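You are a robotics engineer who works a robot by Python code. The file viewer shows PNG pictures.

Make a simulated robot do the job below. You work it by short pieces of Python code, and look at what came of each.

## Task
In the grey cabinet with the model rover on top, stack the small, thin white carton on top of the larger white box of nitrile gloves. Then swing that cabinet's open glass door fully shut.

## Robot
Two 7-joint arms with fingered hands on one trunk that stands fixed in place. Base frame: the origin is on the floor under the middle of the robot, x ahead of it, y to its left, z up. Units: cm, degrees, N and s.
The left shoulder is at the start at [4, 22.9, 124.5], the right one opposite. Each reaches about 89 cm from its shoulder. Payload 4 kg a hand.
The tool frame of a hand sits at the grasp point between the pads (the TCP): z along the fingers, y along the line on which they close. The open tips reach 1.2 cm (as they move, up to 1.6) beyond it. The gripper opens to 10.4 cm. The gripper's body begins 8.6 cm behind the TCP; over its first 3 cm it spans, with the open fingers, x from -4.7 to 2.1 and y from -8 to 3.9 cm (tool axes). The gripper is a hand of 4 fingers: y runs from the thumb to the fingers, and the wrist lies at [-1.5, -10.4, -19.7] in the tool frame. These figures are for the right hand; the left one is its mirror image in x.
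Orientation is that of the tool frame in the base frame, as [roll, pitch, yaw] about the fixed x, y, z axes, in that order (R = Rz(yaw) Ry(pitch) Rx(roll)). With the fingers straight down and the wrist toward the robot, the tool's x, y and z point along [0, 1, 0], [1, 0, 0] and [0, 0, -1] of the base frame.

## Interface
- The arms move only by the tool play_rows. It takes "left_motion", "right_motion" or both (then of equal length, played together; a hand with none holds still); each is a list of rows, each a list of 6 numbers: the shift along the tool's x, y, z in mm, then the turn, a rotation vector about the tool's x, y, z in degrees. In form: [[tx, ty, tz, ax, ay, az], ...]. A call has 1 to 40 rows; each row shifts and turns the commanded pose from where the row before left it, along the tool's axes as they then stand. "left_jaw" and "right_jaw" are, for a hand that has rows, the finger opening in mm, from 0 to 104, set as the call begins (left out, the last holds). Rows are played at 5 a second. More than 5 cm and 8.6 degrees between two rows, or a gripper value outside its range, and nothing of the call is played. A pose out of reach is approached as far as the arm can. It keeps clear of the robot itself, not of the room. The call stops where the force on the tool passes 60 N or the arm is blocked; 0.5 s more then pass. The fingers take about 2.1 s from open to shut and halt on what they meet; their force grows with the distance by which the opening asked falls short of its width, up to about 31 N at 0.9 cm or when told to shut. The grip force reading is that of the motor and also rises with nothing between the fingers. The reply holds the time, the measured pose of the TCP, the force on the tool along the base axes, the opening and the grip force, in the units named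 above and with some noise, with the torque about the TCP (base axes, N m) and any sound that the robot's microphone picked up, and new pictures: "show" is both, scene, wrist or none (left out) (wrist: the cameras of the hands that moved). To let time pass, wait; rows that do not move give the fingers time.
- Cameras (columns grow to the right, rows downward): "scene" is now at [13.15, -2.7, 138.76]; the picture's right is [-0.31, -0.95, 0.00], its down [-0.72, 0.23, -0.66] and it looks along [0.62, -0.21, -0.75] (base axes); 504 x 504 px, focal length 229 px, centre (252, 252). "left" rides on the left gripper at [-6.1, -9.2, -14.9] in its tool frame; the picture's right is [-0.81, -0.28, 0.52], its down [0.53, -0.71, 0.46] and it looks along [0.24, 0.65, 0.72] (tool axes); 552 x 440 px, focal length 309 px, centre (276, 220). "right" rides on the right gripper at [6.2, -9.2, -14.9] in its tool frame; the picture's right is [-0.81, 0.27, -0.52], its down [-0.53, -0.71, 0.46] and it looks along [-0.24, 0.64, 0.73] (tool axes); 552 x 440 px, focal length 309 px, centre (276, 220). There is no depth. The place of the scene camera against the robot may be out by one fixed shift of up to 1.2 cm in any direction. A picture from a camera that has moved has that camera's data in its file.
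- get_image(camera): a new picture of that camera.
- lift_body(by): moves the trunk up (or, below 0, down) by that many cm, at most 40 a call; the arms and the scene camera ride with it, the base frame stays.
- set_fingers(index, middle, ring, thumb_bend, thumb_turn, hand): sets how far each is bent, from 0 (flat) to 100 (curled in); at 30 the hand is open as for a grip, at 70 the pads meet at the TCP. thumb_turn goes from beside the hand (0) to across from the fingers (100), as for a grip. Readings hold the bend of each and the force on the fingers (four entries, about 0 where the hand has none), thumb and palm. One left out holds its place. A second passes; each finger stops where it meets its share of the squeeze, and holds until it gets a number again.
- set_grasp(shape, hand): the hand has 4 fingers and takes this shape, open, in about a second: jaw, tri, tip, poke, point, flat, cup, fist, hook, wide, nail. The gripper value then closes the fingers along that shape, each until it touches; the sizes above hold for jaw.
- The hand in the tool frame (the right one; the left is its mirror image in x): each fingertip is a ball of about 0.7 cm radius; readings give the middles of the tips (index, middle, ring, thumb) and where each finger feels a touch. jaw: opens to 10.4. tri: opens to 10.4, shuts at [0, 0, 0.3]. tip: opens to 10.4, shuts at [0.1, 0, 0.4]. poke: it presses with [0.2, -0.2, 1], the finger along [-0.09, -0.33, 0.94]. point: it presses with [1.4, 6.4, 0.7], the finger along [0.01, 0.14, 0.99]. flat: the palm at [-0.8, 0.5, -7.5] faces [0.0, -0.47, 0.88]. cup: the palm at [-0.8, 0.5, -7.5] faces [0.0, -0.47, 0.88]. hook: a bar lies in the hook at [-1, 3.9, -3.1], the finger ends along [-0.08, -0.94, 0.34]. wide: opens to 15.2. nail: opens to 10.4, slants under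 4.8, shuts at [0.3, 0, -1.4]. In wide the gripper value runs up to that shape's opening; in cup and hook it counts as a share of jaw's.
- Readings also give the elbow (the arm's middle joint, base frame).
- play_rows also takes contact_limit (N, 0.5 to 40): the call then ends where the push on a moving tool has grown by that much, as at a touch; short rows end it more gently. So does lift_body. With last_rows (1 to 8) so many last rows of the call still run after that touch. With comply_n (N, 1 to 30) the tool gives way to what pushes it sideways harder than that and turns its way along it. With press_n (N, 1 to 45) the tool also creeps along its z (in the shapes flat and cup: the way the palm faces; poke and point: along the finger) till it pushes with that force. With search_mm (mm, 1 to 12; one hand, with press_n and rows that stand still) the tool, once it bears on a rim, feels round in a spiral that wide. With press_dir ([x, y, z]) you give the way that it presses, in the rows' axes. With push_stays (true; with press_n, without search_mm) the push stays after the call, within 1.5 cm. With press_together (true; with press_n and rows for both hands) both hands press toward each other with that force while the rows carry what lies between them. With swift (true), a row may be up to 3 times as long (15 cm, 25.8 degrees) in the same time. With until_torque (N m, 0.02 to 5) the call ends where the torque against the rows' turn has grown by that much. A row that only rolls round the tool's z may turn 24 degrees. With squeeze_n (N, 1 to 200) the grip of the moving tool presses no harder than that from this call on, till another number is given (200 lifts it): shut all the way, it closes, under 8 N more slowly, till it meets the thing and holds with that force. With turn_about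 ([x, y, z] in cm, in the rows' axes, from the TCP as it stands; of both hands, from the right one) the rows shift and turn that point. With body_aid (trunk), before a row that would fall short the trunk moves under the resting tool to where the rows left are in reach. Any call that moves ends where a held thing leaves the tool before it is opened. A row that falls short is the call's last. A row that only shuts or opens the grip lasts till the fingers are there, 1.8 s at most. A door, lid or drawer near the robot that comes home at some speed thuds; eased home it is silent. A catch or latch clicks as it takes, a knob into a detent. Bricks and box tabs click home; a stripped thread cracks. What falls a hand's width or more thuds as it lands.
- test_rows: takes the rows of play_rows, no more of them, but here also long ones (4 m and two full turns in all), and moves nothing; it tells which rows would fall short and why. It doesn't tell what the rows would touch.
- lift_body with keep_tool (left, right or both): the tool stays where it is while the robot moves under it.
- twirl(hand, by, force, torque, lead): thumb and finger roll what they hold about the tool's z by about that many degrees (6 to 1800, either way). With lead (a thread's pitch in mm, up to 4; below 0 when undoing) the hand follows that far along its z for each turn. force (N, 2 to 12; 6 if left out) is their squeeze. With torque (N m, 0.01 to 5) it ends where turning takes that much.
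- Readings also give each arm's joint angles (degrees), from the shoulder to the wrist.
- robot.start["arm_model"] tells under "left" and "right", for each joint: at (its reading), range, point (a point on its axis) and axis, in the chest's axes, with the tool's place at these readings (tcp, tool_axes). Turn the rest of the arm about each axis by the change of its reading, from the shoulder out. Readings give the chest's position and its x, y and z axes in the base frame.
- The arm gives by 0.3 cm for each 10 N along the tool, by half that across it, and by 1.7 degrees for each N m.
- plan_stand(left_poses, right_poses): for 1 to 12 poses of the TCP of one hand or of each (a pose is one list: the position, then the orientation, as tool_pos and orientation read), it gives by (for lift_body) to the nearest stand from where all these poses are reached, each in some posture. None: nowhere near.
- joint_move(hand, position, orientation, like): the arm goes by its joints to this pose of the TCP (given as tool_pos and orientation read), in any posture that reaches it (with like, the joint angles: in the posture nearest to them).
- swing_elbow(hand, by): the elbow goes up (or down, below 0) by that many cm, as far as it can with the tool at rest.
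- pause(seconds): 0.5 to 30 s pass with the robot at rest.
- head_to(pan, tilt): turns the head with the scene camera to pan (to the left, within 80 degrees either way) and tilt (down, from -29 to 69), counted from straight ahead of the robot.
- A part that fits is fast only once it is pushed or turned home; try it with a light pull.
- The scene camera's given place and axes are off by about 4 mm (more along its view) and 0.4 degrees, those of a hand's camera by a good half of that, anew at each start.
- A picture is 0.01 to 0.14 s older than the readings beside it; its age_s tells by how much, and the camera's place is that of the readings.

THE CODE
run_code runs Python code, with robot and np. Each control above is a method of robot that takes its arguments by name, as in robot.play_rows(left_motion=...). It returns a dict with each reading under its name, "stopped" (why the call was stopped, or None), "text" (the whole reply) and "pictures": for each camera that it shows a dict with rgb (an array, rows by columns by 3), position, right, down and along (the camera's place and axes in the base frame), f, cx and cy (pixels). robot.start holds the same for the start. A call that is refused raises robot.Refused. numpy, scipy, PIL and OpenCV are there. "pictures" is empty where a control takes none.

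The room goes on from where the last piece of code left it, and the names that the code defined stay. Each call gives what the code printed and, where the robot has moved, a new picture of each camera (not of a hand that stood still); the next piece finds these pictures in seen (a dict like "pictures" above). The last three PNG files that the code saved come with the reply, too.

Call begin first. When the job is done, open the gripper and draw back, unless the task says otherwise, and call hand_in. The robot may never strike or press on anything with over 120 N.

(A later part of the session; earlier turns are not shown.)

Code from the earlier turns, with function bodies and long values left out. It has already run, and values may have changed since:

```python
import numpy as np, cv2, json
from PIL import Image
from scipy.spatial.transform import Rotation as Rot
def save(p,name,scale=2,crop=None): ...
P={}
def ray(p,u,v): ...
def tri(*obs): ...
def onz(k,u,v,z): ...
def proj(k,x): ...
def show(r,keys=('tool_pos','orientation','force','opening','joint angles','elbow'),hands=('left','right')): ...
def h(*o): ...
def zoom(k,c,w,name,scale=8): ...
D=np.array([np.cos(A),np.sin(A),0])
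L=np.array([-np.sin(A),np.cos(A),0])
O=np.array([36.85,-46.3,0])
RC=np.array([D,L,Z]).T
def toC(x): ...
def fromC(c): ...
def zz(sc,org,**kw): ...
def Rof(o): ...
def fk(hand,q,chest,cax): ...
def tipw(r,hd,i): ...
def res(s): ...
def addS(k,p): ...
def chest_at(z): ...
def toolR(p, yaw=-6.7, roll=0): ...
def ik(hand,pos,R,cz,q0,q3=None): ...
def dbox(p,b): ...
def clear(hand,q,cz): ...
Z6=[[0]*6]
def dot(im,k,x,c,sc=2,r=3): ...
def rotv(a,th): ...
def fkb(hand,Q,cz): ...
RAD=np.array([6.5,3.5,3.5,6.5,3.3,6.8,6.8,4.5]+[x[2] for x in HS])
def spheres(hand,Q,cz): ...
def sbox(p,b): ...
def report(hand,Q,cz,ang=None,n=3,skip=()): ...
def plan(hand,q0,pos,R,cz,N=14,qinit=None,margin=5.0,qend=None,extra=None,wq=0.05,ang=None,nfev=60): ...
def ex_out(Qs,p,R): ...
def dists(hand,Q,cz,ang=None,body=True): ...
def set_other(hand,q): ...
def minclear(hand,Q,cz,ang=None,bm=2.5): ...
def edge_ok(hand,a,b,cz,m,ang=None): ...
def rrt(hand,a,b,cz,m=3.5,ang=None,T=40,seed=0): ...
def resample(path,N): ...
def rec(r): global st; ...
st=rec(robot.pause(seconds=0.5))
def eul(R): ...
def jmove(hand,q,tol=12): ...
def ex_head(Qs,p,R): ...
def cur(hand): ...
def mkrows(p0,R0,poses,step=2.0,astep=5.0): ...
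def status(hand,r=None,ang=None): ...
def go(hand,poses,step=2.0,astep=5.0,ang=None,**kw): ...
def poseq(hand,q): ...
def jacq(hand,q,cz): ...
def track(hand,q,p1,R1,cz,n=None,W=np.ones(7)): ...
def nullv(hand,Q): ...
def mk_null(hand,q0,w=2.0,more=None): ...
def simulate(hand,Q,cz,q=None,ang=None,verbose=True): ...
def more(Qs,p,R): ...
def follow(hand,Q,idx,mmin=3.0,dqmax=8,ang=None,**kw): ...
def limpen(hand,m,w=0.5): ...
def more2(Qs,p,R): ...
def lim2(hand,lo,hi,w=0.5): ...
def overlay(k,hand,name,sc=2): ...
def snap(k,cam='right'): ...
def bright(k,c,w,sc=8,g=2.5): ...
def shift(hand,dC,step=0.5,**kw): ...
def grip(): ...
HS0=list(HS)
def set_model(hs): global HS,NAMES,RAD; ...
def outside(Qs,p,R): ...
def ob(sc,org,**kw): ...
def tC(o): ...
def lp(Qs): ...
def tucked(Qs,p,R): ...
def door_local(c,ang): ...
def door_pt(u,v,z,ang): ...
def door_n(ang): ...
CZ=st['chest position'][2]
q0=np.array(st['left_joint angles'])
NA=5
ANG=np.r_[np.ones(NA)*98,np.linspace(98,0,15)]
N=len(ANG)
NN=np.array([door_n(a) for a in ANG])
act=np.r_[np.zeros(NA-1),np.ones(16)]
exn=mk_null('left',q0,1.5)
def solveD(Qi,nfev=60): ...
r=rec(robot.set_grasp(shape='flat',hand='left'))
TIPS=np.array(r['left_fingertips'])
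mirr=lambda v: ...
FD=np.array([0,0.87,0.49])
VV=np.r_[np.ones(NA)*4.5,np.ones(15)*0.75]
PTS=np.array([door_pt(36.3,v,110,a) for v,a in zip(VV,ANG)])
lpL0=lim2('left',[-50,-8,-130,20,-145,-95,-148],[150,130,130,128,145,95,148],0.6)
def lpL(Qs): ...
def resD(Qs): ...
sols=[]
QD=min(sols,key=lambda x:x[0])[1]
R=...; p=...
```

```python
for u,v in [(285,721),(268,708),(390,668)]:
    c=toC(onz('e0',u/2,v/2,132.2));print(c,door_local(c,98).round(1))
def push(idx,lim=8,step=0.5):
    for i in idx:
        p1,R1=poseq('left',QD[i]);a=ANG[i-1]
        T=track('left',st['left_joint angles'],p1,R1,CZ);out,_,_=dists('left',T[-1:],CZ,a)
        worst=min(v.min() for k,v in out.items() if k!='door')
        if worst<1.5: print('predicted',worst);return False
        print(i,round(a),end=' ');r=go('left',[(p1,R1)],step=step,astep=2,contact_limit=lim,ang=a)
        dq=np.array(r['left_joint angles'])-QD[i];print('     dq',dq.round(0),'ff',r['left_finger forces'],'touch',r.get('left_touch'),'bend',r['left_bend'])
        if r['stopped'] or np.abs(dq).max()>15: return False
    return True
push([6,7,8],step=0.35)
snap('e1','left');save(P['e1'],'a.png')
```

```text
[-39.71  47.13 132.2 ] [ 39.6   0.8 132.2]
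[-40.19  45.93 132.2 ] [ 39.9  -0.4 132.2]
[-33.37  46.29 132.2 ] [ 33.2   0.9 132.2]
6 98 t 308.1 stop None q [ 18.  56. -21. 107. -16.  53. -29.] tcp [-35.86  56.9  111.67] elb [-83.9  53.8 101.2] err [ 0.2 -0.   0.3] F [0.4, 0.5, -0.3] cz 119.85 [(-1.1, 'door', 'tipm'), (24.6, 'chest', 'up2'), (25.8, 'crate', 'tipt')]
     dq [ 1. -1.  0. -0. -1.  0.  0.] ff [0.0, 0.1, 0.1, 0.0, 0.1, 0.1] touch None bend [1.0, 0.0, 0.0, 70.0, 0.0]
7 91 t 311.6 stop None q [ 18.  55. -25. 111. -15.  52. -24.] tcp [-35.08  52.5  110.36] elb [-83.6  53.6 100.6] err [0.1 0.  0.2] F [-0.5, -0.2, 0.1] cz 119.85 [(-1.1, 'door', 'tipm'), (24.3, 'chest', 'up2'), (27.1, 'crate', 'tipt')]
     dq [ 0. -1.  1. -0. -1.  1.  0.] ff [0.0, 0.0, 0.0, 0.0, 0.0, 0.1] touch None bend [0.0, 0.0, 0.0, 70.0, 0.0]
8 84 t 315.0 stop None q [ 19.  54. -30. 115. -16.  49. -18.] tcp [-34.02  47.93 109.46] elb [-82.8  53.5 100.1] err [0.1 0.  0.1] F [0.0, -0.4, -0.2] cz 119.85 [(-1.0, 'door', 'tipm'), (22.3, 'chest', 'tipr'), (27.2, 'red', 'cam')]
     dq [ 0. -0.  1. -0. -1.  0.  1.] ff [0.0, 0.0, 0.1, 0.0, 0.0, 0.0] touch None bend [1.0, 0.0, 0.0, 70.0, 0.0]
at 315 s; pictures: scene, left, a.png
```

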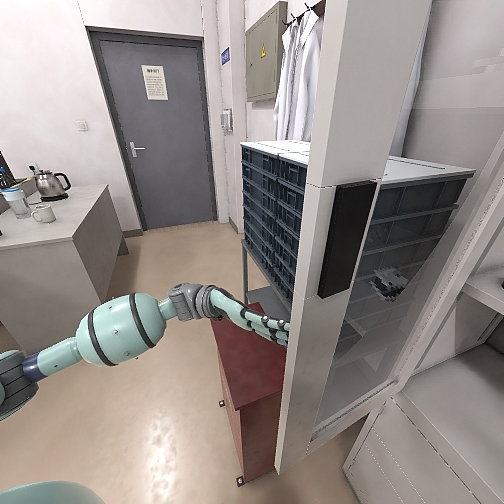

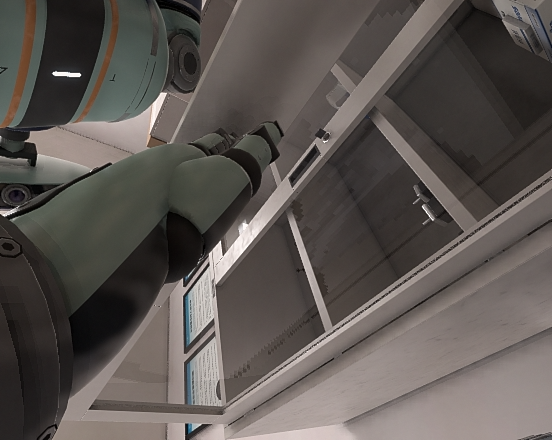

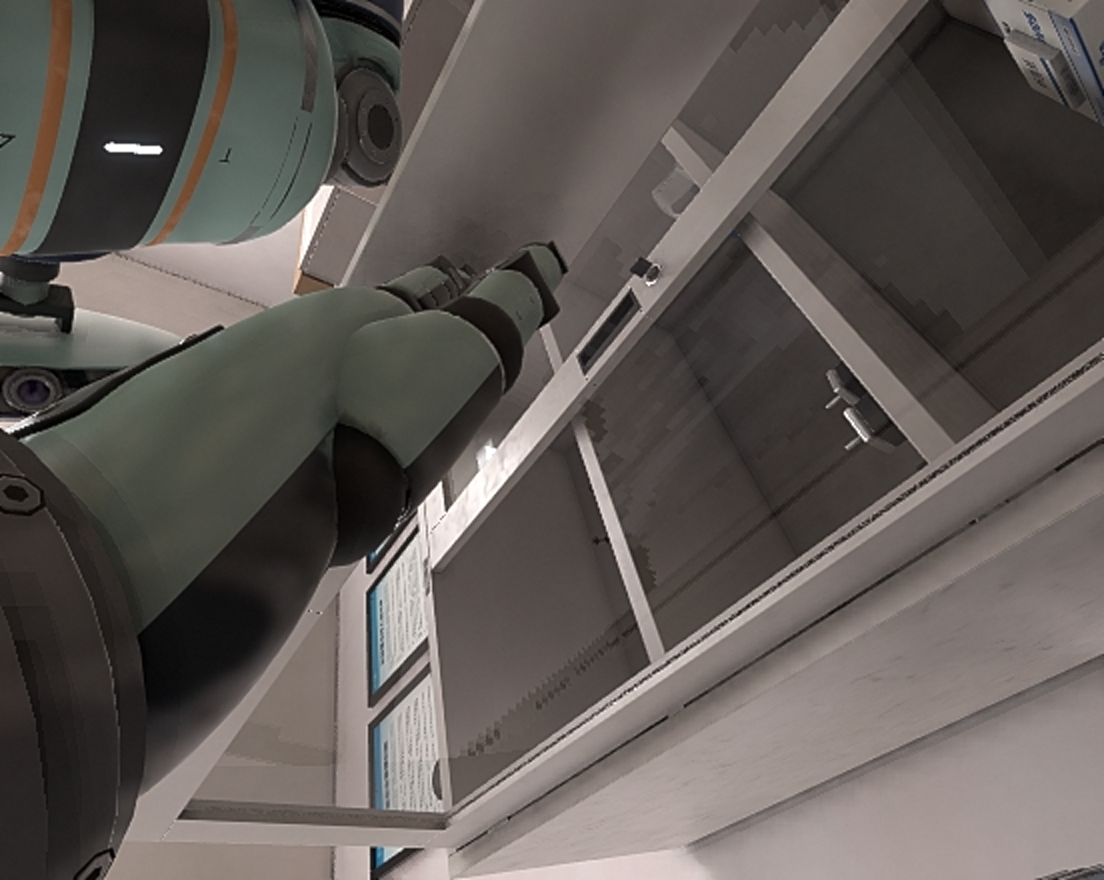

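```python
print(st['left_fingertips'],[door_local(toC(tipw(st,'left',i)),84).round(1) for i in range(4)])
robot.head_to(pan=-10,tilt=35)
push([9,10,11],step=0.4);snap('e2','scene');save(P['e2'],'a.png')
```

```text
[[-1.17, 9.64, -2.36], [1.09, 10.53, -1.88], [3.22, 9.84, -2.43], [-3.99, 5.73, -4.69]] [array([ 35.9,   1.3, 107.7]), array([ 36.4,   0.6, 110. ]), array([ 37.6,   1.6, 111.7]), array([ 36.3,   5.3, 104.1])]
9 77 t 319.5 stop None q [ 21.  52. -36. 119. -16.  45. -16.] tcp [-32.87  43.   108.6 ] elb [-81.5  53.4  99.4] err [ 0.3 -0.   0.3] F [-0.1, 0.5, 0.7] cz 120.01 [(-1.2, 'door', 'tipm'), (19.6, 'chest', 'tipm'), (26.3, 'red', 'cam')]
     dq [ 0. -0. -0. -1.  0.  1. -1.] ff [0.0, 0.1, 0.0, 0.0, 0.1, 0.0] touch None bend [1.0, 0.0, 0.0, 70.0, 0.0]
10 70 t 322.3 stop None q [ 23.  49. -42. 122. -19.  39. -12.] tcp [-31.05  38.78 107.98] elb [-79.6  53.3  98.3] err [0.2 0.  0.3] F [0.8, -0.4, 0.8] cz 120.01 [(-1.0, 'door', 'tipm'), (17.9, 'chest', 'tipm'), (26.3, 'red', 'cam')]
     dq [ 0. -0.  0. -0. -0.  0. -0.] ff [0.0, 0.1, 0.0, 0.1, 0.0, 0.0] touch None bend [1.0, 0.0, 0.0, 70.0, 0.0]
11 63 t 325.4 stop None q [ 27.  45. -49. 124. -23.  33.  -7.] tcp [-29.29  34.14 107.56] elb [-76.9  53.5  97.6] err [0.3 0.1 0.2] F [0.2, 0.2, 0.7] cz 120.02 [(-1.1, 'door', 'tipm'), (15.9, 'chest', 'tipm'), (25.4, 'head', 'tipr')]
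     dq [ 1.  0. -0. -0. -0.  1.  1.] ff [0.0, 0.1, 0.0, 0.0, 0.0, 0.0] touch None bend [1.0, 0.0, 0.0, 70.0, 0.0]
at 325 s; pictures: scene, left, a.png
```

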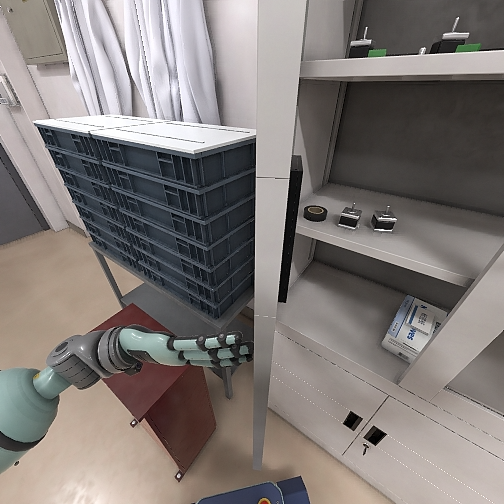

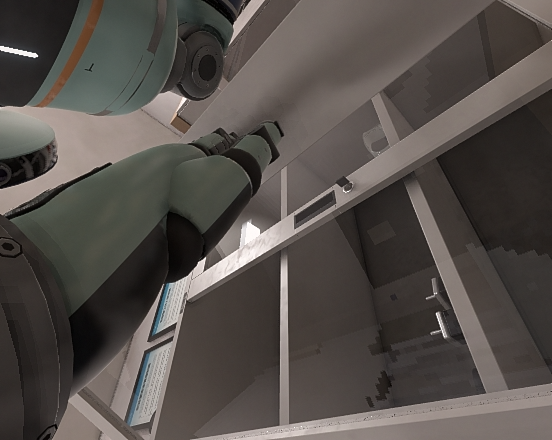

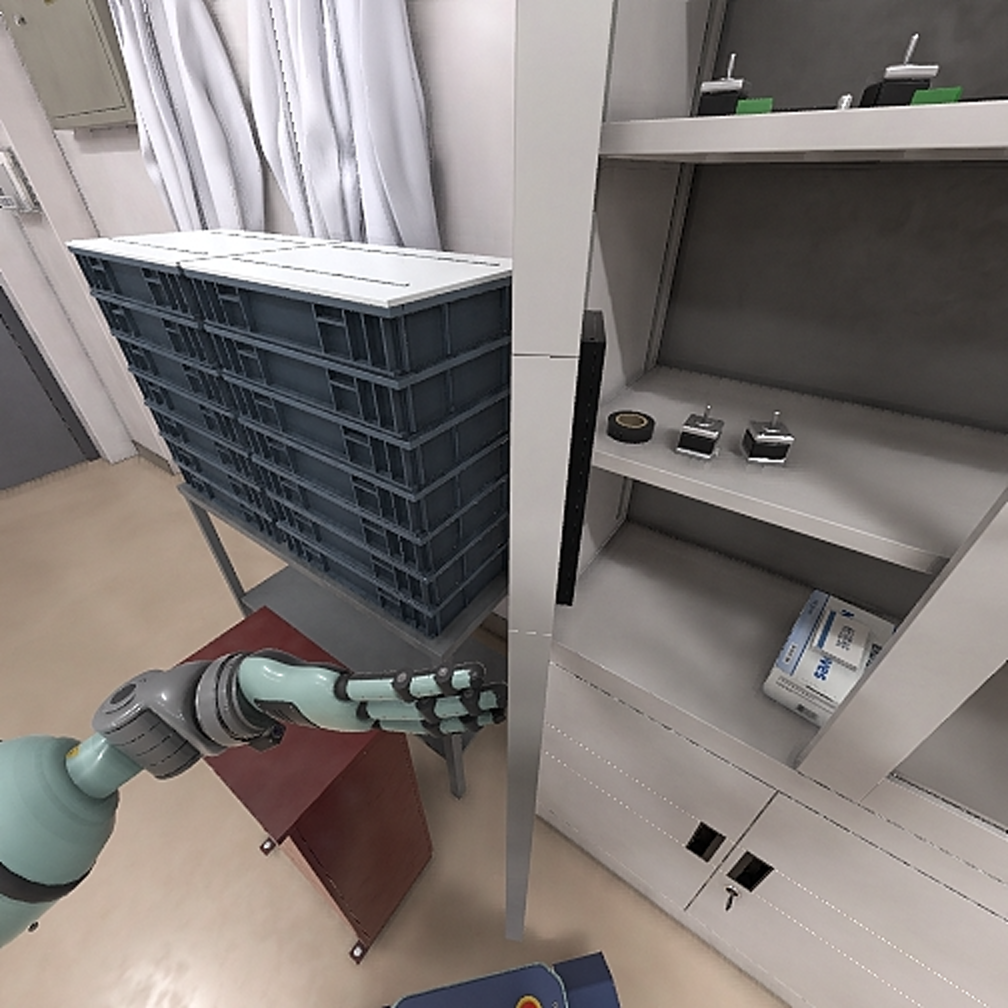

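```python
ok=push([12,13,14],step=0.4)
robot.head_to(pan=-35,tilt=30)
if ok: ok=push([15,16,17,18],step=0.4)
snap('e3','scene');save(P['e3'],'a.png')
```

```text
12 56 t 328.3 stop None q [ 31.  41. -56. 125. -27.  26.  -4.] tcp [-27.09  30.35 107.07] elb [-73.9  53.3  96.7] err [0.2 0.1 0.2] F [0.0, 0.7, 0.8] cz 120.02 [(-1.1, 'door', 'tipm'), (14.9, 'chest', 'tipm'), (25.5, 'head', 'tipr')]
     dq [-0. -0.  1. -0. -0.  0. -0.] ff [0.0, 0.0, 0.1, 0.0, 0.0, 0.0] touch None bend [1.0, 0.0, 0.0, 70.0, 0.0]
13 49 t 331.1 stop None q [ 36.  36. -63. 124. -29.  19.  -0.] tcp [-24.82  26.72 106.84] elb [-69.9  53.4  96.6] err [ 0.3 -0.2  0.3] F [-1.2, -0.7, 0.8] cz 120.01 [(-1.0, 'door', 'tipm'), (13.7, 'chest', 'bulb2'), (23.4, 'other', 'tipm')]
     dq [ 0. -0.  1. -0. -1.  1.  0.] ff [0.0, 0.1, 0.0, 0.1, 0.0, 0.0] touch None bend [1.0, 0.0, 0.0, 70.0, 0.0]
14 42 t 334.0 stop None q [ 42.  30. -70. 122. -31.  11.   3.] tcp [-21.44  23.46 106.57] elb [-65.3  53.3  97.2] err [ 0.1 -0.1  0.1] F [0.8, 0.3, 0.2] cz 120.01 [(-1.4, 'door', 'tipm'), (13.0, 'chest', 'bulb2'), (21.0, 'other', 'tipm')]
     dq [ 0. -0.  0. -1. -1.  1.  1.] ff [0.0, 0.1, 0.0, 0.0, 0.0, 0.1] touch None bend [1.0, 0.0, 0.0, 70.0, 0.0]
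15 35 t 337.6 stop None q [ 49.  24. -76. 119. -31.   3.   5.] tcp [-18.34  20.7  106.67] elb [-60.7  53.3  98.8] err [0.1 0.  0.3] F [0.8, -0.9, 0.3] cz 120.01 [(-1.4, 'door', 'tipm'), (13.1, 'chest', 'bulb2'), (17.6, 'other', 'tipm')]
     dq [ 0. -0.  0. -0. -1.  0.  1.] ff [0.1, 0.0, 0.0, 0.0, 0.1, 0.0] touch None bend [1.0, 0.0, 0.0, 70.0, 0.0]
16 28 t 340.1 stop None q [ 56.  19. -82. 116. -31.  -4.   6.] tcp [-15.46  18.51 107.11] elb [-56.4  53.2 101.3] err [0.4 0.1 0.2] F [-0.2, 0.6, 0.4] cz 120.01 [(-1.1, 'door', 'tipm'), (13.8, 'chest', 'bulb2'), (15.4, 'other', 'tipm')]
     dq [ 0.  0.  0.  0. -1.  0.  0.] ff [0.0, 0.0, 0.0, 0.0, 0.0, 0.0] touch None bend [1.0, 0.0, 0.0, 70.0, 0.0]
17 21 t 342.8 stop None q [ 64.  13. -87. 112. -28. -12.   5.] tcp [-11.61  17.26 107.91] elb [-51.8  52.5 104.9] err [0.2 0.  0.2] F [0.5, -0.2, -0.4] cz 120.01 [(-1.4, 'door', 'tipm'), (14.4, 'other', 'tipr'), (14.5, 'key', 'tipm')]
     dq [ 1.  0. -0. -0. -1. -1.  1.] ff [0.1, 0.1, 0.0, 0.0, 0.0, 0.1] touch None bend [1.0, 0.0, 0.0, 70.0, 0.0]
18 14 t 345.2 stop None q [ 71.   7. -91. 107. -25. -18.   4.] tcp [ -8.24  16.   108.86] elb [-48.   51.2 108.5] err [0.2 0.  0.3] F [-0.4, 0.8, -0.6] cz 120.02 [(-1.3, 'door', 'tipm'), (10.6, 'rdoor', 'tipm'), (10.8, 'key', 'tipm')]
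     dq [ 0.  0.  0. -1. -1.  1.  1.] ff [0.0, 0.1, 0.0, 0.0, 0.1, 0.1] touch None bend [1.0, 0.0, 0.0, 70.0, 0.0]
at 345 s; pictures: scene, left, a.png
```

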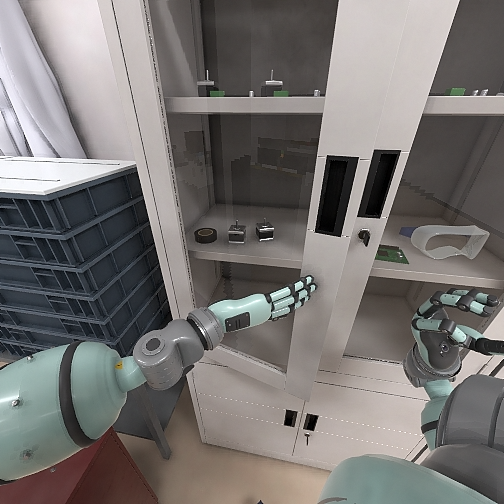

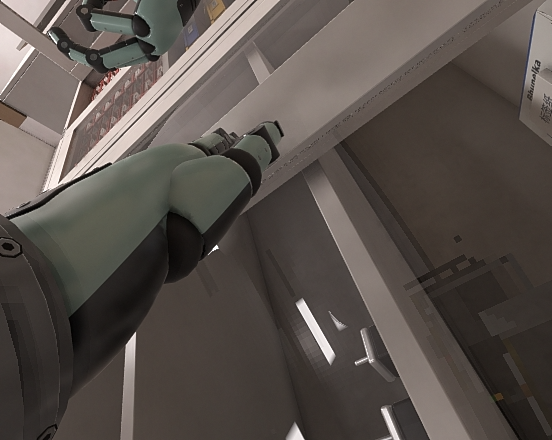

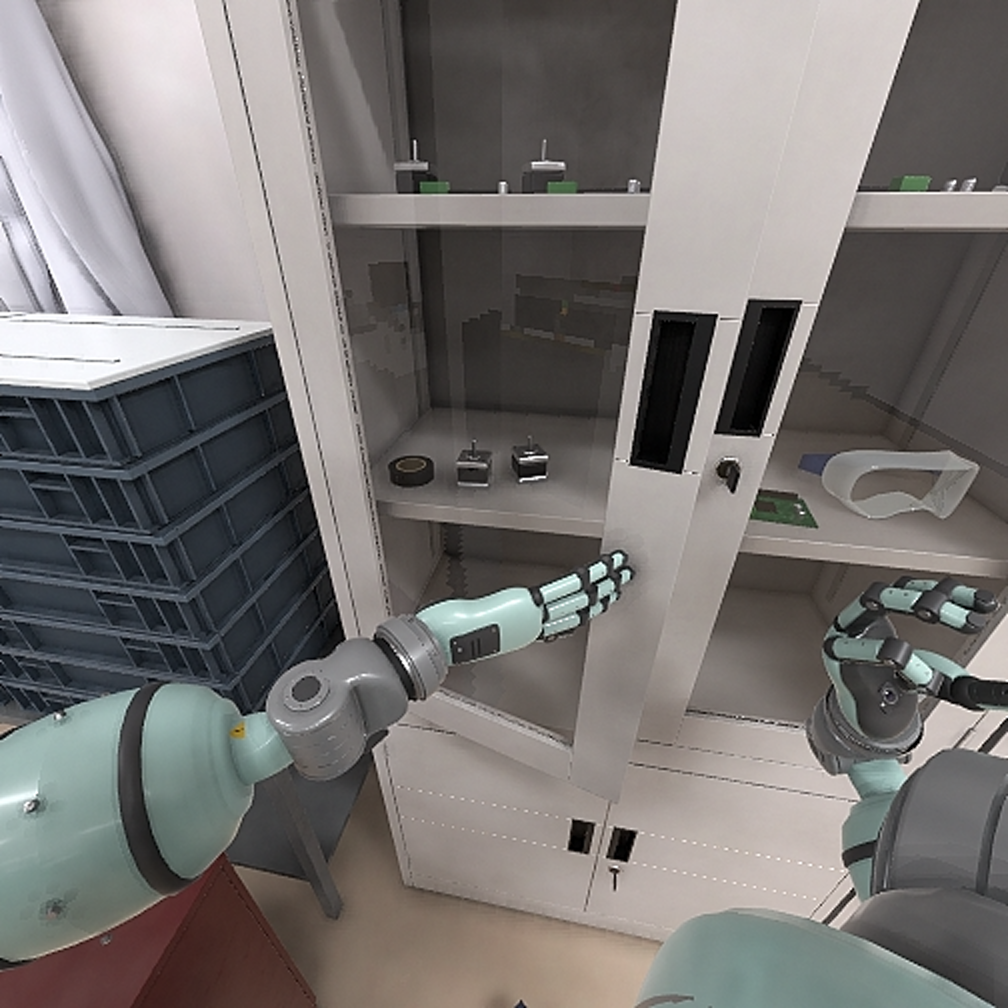

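```python
ok=push([19],step=0.3,lim=6)
if ok: ok=push([20],step=0.2,lim=5)
print(st['text'][:st['text'].find('right_tool_pos')]);print(st['text'][-400:])
print([toC(tipw(st,'left',i)) for i in range(4)])
snap('e4','scene');save(P['e4'],'a.png')
```

```text
19 7 t 348.2 stop None q [ 78.   0. -95. 103. -21. -28.  -0.] tcp [ -5.01  15.32 110.28] elb [-44.6  49.1 112.4] err [0.2 0.1 0.2] F [0.5, 0.7, -0.4] cz 120.01 [(-1.3, 'door', 'tipm'), (6.7, 'rdoor', 'tipm'), (7.6, 'mid', 'tipi')]
     dq [ 0.  0. -0.  0. -0. -0.  0.] ff [0.0, 0.0, 0.0, 0.0, 0.1, 0.0] touch None bend [1.0, 0.0, 0.0, 70.0, 0.0]
20 0 t 352.2 stop None q [ 81.  -6. -94.  97. -15. -34. -11.] tcp [ -1.99  14.65 111.66] elb [-42.2  46.3 113.7] err [0.3 0.  0.2] F [-0.2, -0.5, 0.4] cz 119.76 [(-1.2, 'door', 'tipm'), (3.3, 'mid', 'tipi'), (4.3, 'rdoor', 'tipm')]
   !! heard: click
     dq [-4.  0.  3.  0.  1.  1. -7.] ff [0.0, 0.0, 0.0, 0.0, 0.0, 0.0] touch None bend [1.0, 0.0, 0.0, 70.0, 0.0]
time_s: 352.2
left_tool_pos: [45.68, -34.44, 111.66]
left_orientation: [-50.0, -73.8, -162.5]
left_force: [-0.2, -0.5, 0.4]
left_wrist_torque: [0.0, 0.0, 0.04]
left_opening: 9.59
left_gripper_force: 0.0
left_shape: flat
left_bend: [1.0, 0.0, 0.0, 70.0, 0.0]
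left_finger forces: [0.0, 0.0, 0.0, 0.0, 0.0, 0.0]
left_fingertips: [[-1.17, 9.64, -2.36], [1.05, 10.62, -1.95], [3.22, 9.84, -2.43], [-3.99, 5.73, -4.69]]
left_joint angles: [80.7, -6.0, -94.5, 96.8, -14.9, -33.9, -11.2]
left_elbow: [37.26, 16.2, 114.25]

52], [-0.05, -3.07, 0.31]]
right_joint angles: [-33.7, 11.9, 47.3, 122.4, 12.3, 91.4, -145.9]
right_elbow: [-12.6, -32.13, 91.18]
left joints allow a turn about the tool's z of: [70.0, -50.0]
trunk travel left (down, up): [-40.4, 10.3]
chest position: [1.64, -0.03, 119.76]
chest axes: [[0.9999, 0.0, -0.0132], [0.0, 1.0, 0.0001], [0.0132, -0.0001, 0.9999]]
head pan, tilt: [-35.1, 30.1]
heard: click
[array([ -1.99,   5.33, 108.05]), array([ -1.67,   3.93, 110.05]), array([ -2.59,   4.05, 112.21]), array([ -4.73,   9.32, 105.76])]
at 352 s; pictures: scene, left, a.png
```

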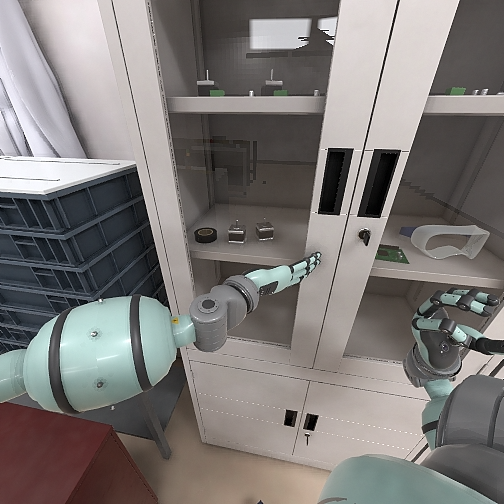

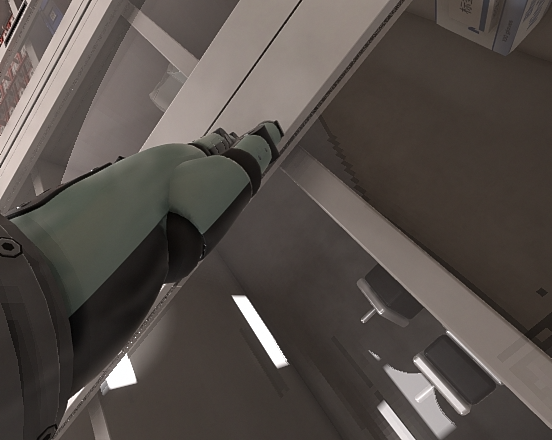

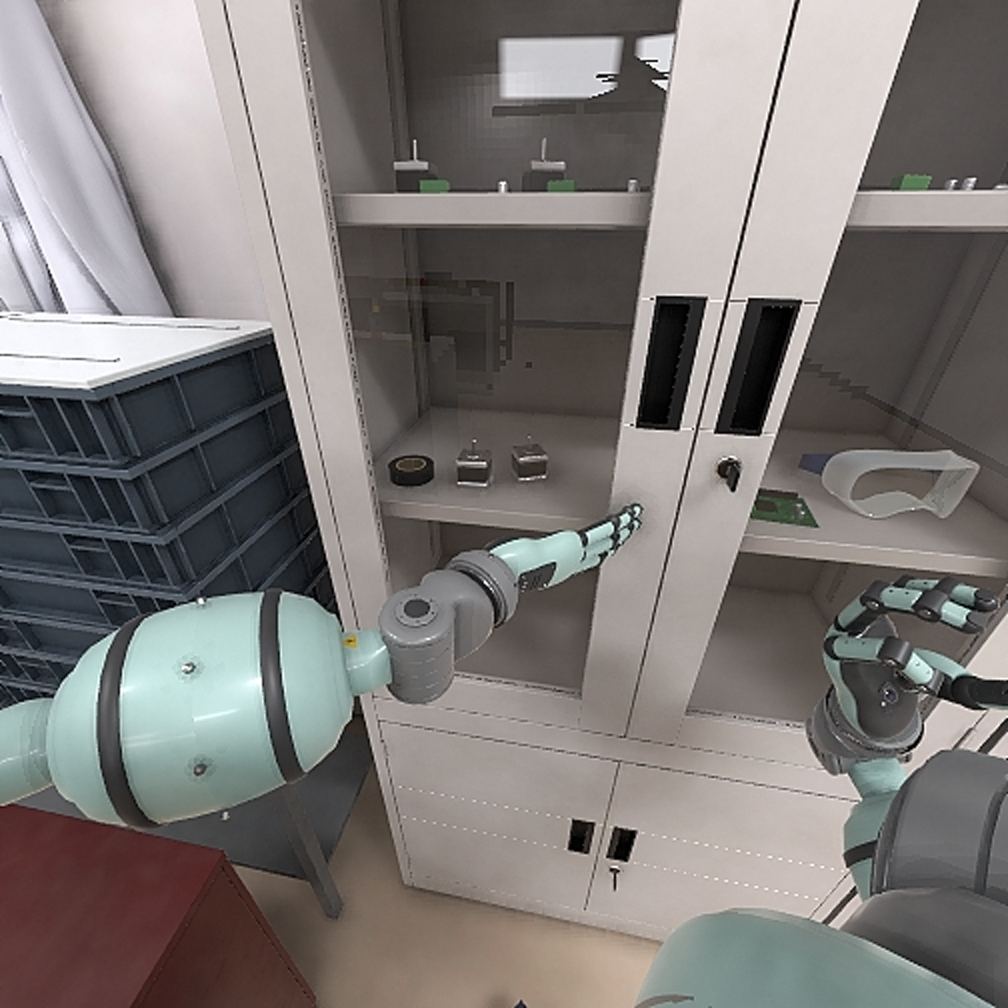

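```python
p,R=cur('left')
r=go('left',[(p+D*1.3,R)],step=0.1,contact_limit=2.5,ang=0)
print(r['left_finger forces'],[toC(tipw(st,'left',i)) for i in range(4)])
DOOR_ANG=0.0
p,R=cur('left')
r=go('left',[(p-D*2+L*0.5,R)],step=0.7,ang=0)
ok=follow('left',QD,[19,18,17,16,15,14,13,12],mmin=0.3,dqmax=15,ang=0,contact_limit=8)
```

```text
t 354.1 stop stopped in row 7 (left hand): the force on the tool changed by as much as was asked; the commanded pose now lies on the row's line, as far along as the tool got q [ 81.  -6. -94.  96. -15. -33. -11.] tcp [ -1.53  14.86 111.78] elb [-42.1  46.2 113.8] err [ 0.2 -0.   0.1] F [-1.3, 1.2, -0.3] cz 119.76 [(-1.5, 'door', 'tipm'), (3.0, 'mid', 'tipi'), (4.3, 'rdoor', 'tipm')]
[0.1, 1.4, 0.0, 0.0, 0.0, 0.1] [array([ -1.61,   5.54, 108.16]), array([ -1.36,   4.02, 110.23]), array([ -2.21,   4.26, 112.32]), array([ -4.33,   9.55, 105.88])]
t 355.2 stop None q [ 81.  -4. -95. 101. -14. -36. -12.] tcp [ -3.58  15.35 111.79] elb [-43.   47.5 113.6] err [0.2 0.  0. ] F [0.3, -0.2, 0.1] cz 119.76 [(0.4, 'door', 'tipm'), (4.9, 'mid', 'tipi'), (5.3, 'rdoor', 'tipm')]
19 t 357.3 stop None q [ 75.   0. -92. 102. -17. -26.  -8.] tcp [ -4.88  15.2  109.9 ] elb [-44.9  48.8 110.2] err [0.3 0.  0.1] F [-0.6, 0.1, -0.8] cz 119.76 [(2.9, 'door', 'tipm'), (6.5, 'rdoor', 'tipm'), (7.3, 'mid', 'tipi')]
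18 t 359.3 stop None q [ 68.   7. -88. 107. -19. -18.  -5.] tcp [ -8.3   16.13 108.65] elb [-48.5  50.8 106.4] err [0.1 0.  0.1] F [0.9, -0.4, 0.1] cz 119.76 [(7.5, 'door', 'tipm'), (10.7, 'rdoor', 'tipm'), (11.0, 'key', 'tipm')]
17 t 361.3 stop None q [ 62.  13. -85. 112. -20. -11.  -4.] tcp [-11.88  17.13 107.71] elb [-52.2  52.2 103.6] err [ 0.3 -0.   0.1] F [0.2, -0.8, 0.0] cz 119.76 [(11.7, 'door', 'tipm'), (14.3, 'other', 'tipr'), (14.8, 'chest', 'bulb2')]
16 t 363.2 stop None q [ 55.  18. -82. 116. -22.  -4.  -4.] tcp [-15.26  18.55 106.59] elb [-56.3  52.8 100.5] err [ 0.3 -0.1  0.1] F [-0.8, -0.5, 0.9] cz 119.76 [(13.8, 'chest', 'bulb2'), (15.4, 'other', 'tipm'), (15.5, 'door', 'tipi')]
15 t 365.2 stop None q [ 49.  24. -77. 119. -22.   4.  -5.] tcp [-18.47  20.75 106.52] elb [-60.7  53.4  98.7] err [ 0.3 -0.   0. ] F [0.0, 0.8, -1.1] cz 119.76 [(13.2, 'chest', 'bulb2'), (17.8, 'other', 'tipm'), (19.1, 'door', 'tipi')]
14 t 367.3 stop None q [ 45.  31. -73. 122. -21.  10.  -6.] tcp [-21.66  23.44 106.5 ] elb [-65.1  54.1  97.9] err [ 0.2 -0.1  0. ] F [0.0, 0.2, 0.7] cz 119.76 [(13.2, 'chest', 'bulb2'), (21.0, 'other', 'tipm'), (22.6, 'door', 'tipi')]
13 t 369.5 stop None q [ 39.  36. -67. 124. -21.  18.  -8.] tcp [-24.29  26.64 106.49] elb [-69.4  54.2  97.4] err [0.1 0.  0.1] F [-0.5, 0.2, -0.3] cz 119.76 [(13.9, 'chest', 'bulb2'), (23.4, 'other', 'tipm'), (25.4, 'door', 'tipi')]
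12 t 371.9 stop None q [ 34.  42. -60. 124. -18.  25. -11.] tcp [-27.04  30.24 106.67] elb [-73.5  54.3  97.6] err [0.2 0.  0.2] F [-0.9, -1.2, 0.5] cz 119.76 [(14.8, 'chest', 'tipm'), (25.6, 'head', 'tipr'), (25.9, 'other', 'tipm')]
at 372 s; pictures: scene, left
```

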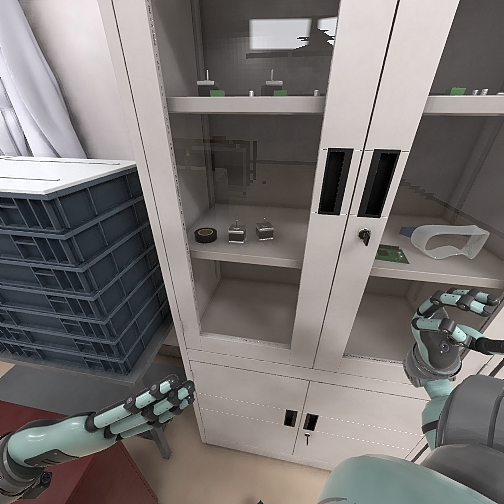

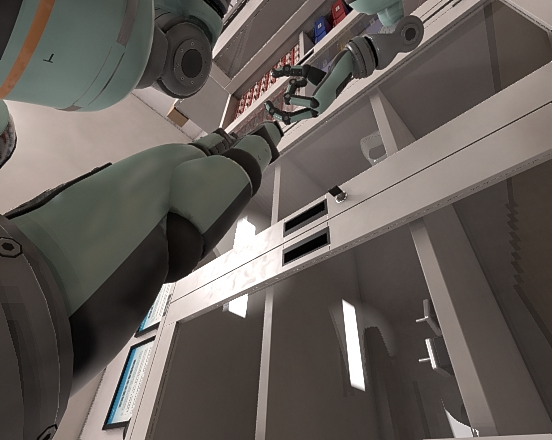

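```python
ok=follow('left',QD,[11,10,9,8],mmin=3,dqmax=20,ang=0,contact_limit=8)
# turn the left hand a little about the vertical-ish so its camera sees the lower shelf
p,R=cur('left');cam=p+R@[-6.1,-9.2,-14.9];along=R@[0.24,0.65,0.72];t=fromC([19,-2,78])-cam;t/=np.linalg.norm(t)
ax=np.cross(along,t);ax/=np.linalg.norm(ax);Rr=Rot.from_rotvec(ax*np.radians(12)).as_matrix()
p1=cam+Rr@(p-cam);T=track('left',st['left_joint angles'],p1,Rr@R,CZ)
if minclear('left',T,CZ,0).min()>6: go('left',[(p1,Rr@R)],ang=0)
r=rec(robot.play_rows(right_motion=Z6*5,right_jaw=100));print(r['right_opening'],r['right_force'],r['right_finger forces'])
r=rec(robot.pause(seconds=2));print(r['text'][-120:])
snap('f0','left');snap('f1','scene')
save(P['f0'],'a.png');save(P['f1'],'b.png')
Image.fromarray(bright('f0',fromC([19,-2,77]),60,6,1.8)).save('c.png')
```

```text
11 t 374.1 stop None q [ 31.  47. -54. 124. -16.  32. -14.] tcp [-29.24  34.26 107.35] elb [-76.9  54.5  98.6] err [ 0.2 -0.   0.1] F [0.3, -0.8, -0.1] cz 119.76 [(16.0, 'chest', 'tipm'), (25.6, 'head', 'tipr'), (27.0, 'red', 'cam')]
10 t 377.1 stop None q [ 27.  52. -47. 122. -13.  39. -17.] tcp [-31.35  38.64 107.78] elb [-79.8  54.6  99.8] err [0.3 0.  0.1] F [-0.2, 0.5, 0.1] cz 119.76 [(17.6, 'chest', 'tipm'), (26.1, 'red', 'cam'), (26.5, 'head', 'tipr')]
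9 t 379.4 stop None q [ 25.  55. -41. 119. -11.  44. -21.] tcp [-32.56  43.29 108.63] elb [-81.6  54.7 100.8] err [0.2 0.1 0.1] F [-0.1, 1.3, 0.1] cz 119.76 [(20.0, 'chest', 'tipm'), (26.2, 'red', 'cam'), (28.1, 'head', 'tipr')]
8 t 381.9 stop None q [ 23.  58. -36. 115.  -9.  48. -25.] tcp [-34.18  47.91 109.25] elb [-83.3  54.7 102. ] err [0.2 0.1 0.3] F [0.6, -0.1, 0.2] cz 119.76 [(22.2, 'chest', 'tipr'), (27.0, 'red', 'cam'), (28.6, 'crate', 'knuck')]
t 382.8 stop None q [ 29.  60. -44. 117. -20.  41. -19.] tcp [-32.35  46.85 106.1 ] elb [-82.8  56.  103.8] err [ 0.2 -0.1  0.1] F [0.8, 0.7, -0.3] cz 119.76 [(23.0, 'chest', 'tipr'), (27.0, 'red', 'cam'), (27.2, 'crate', 'knuck')]
9.67 [-0.2, 0.2, -0.1] [0.0, 0.0, 0.0, 0.0, 0.0, 0.1]
0.02, 119.76]
chest axes: [[0.9999, 0.0, -0.0131], [0.0, 1.0, 0.0], [0.0131, 0.0, 0.9999]]
head pan, tilt: [-35.1, 30.1]
None f0 origin 379 32 scale 6
at 387 s; pictures: scene, right, left, a.png, b.png, c.png
```

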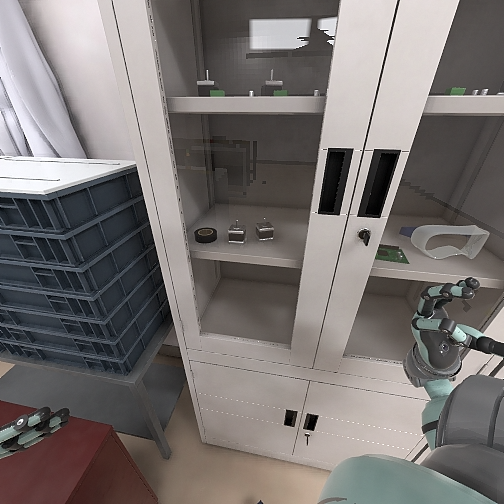

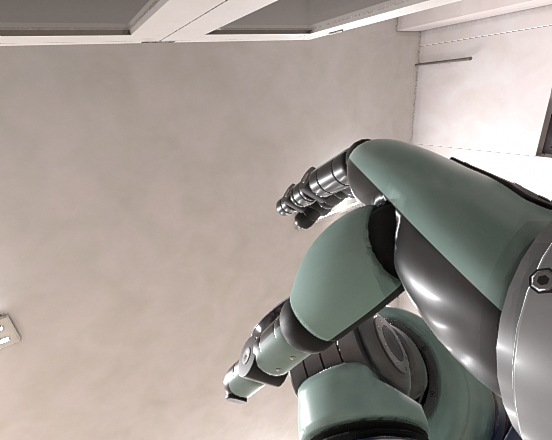

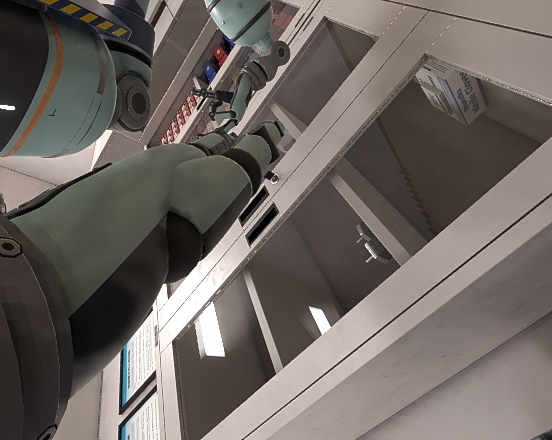

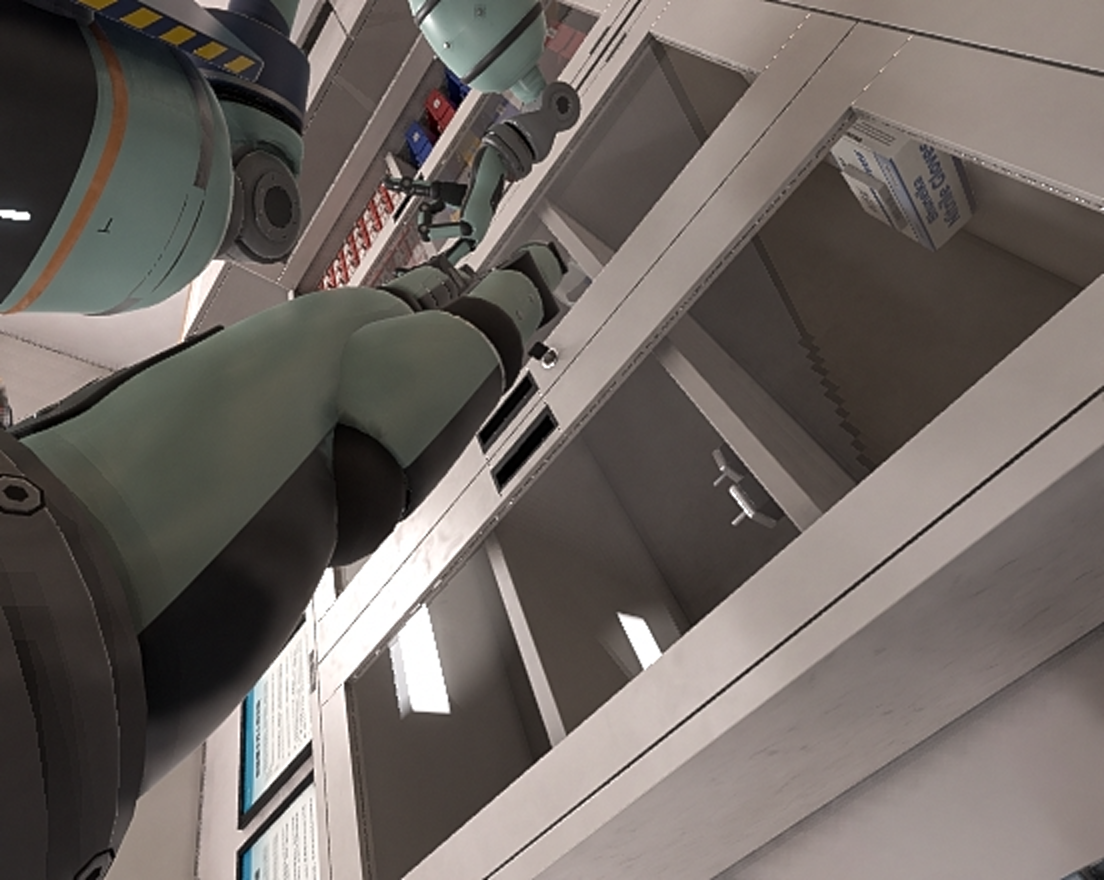

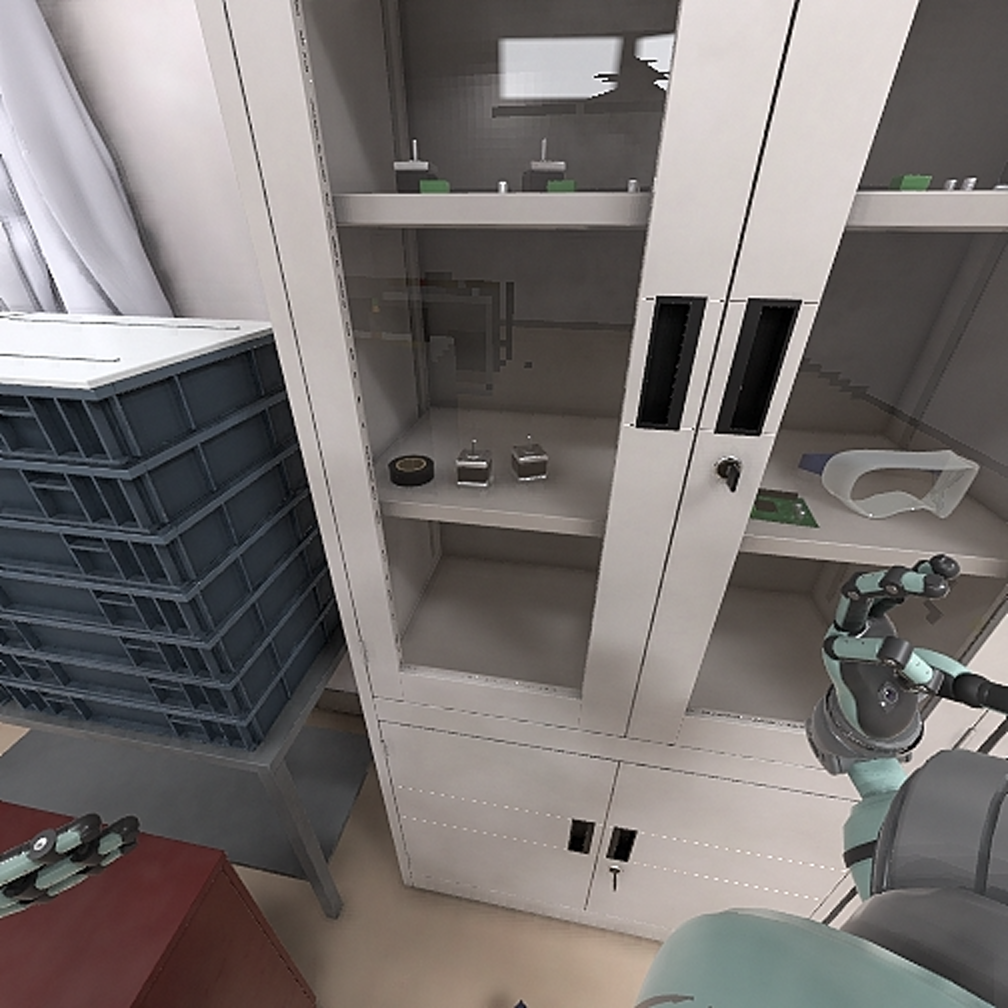

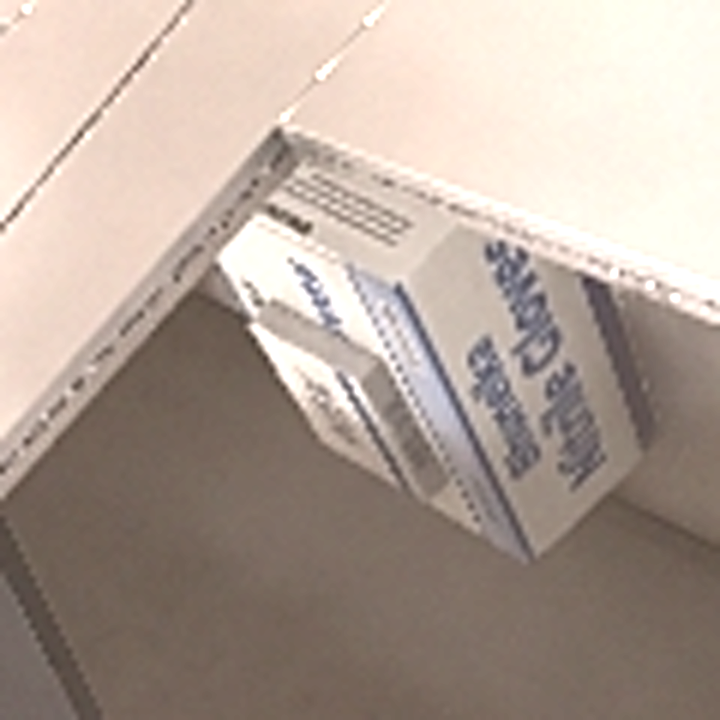

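Request:
hand_in()

```text
Handed in.
```

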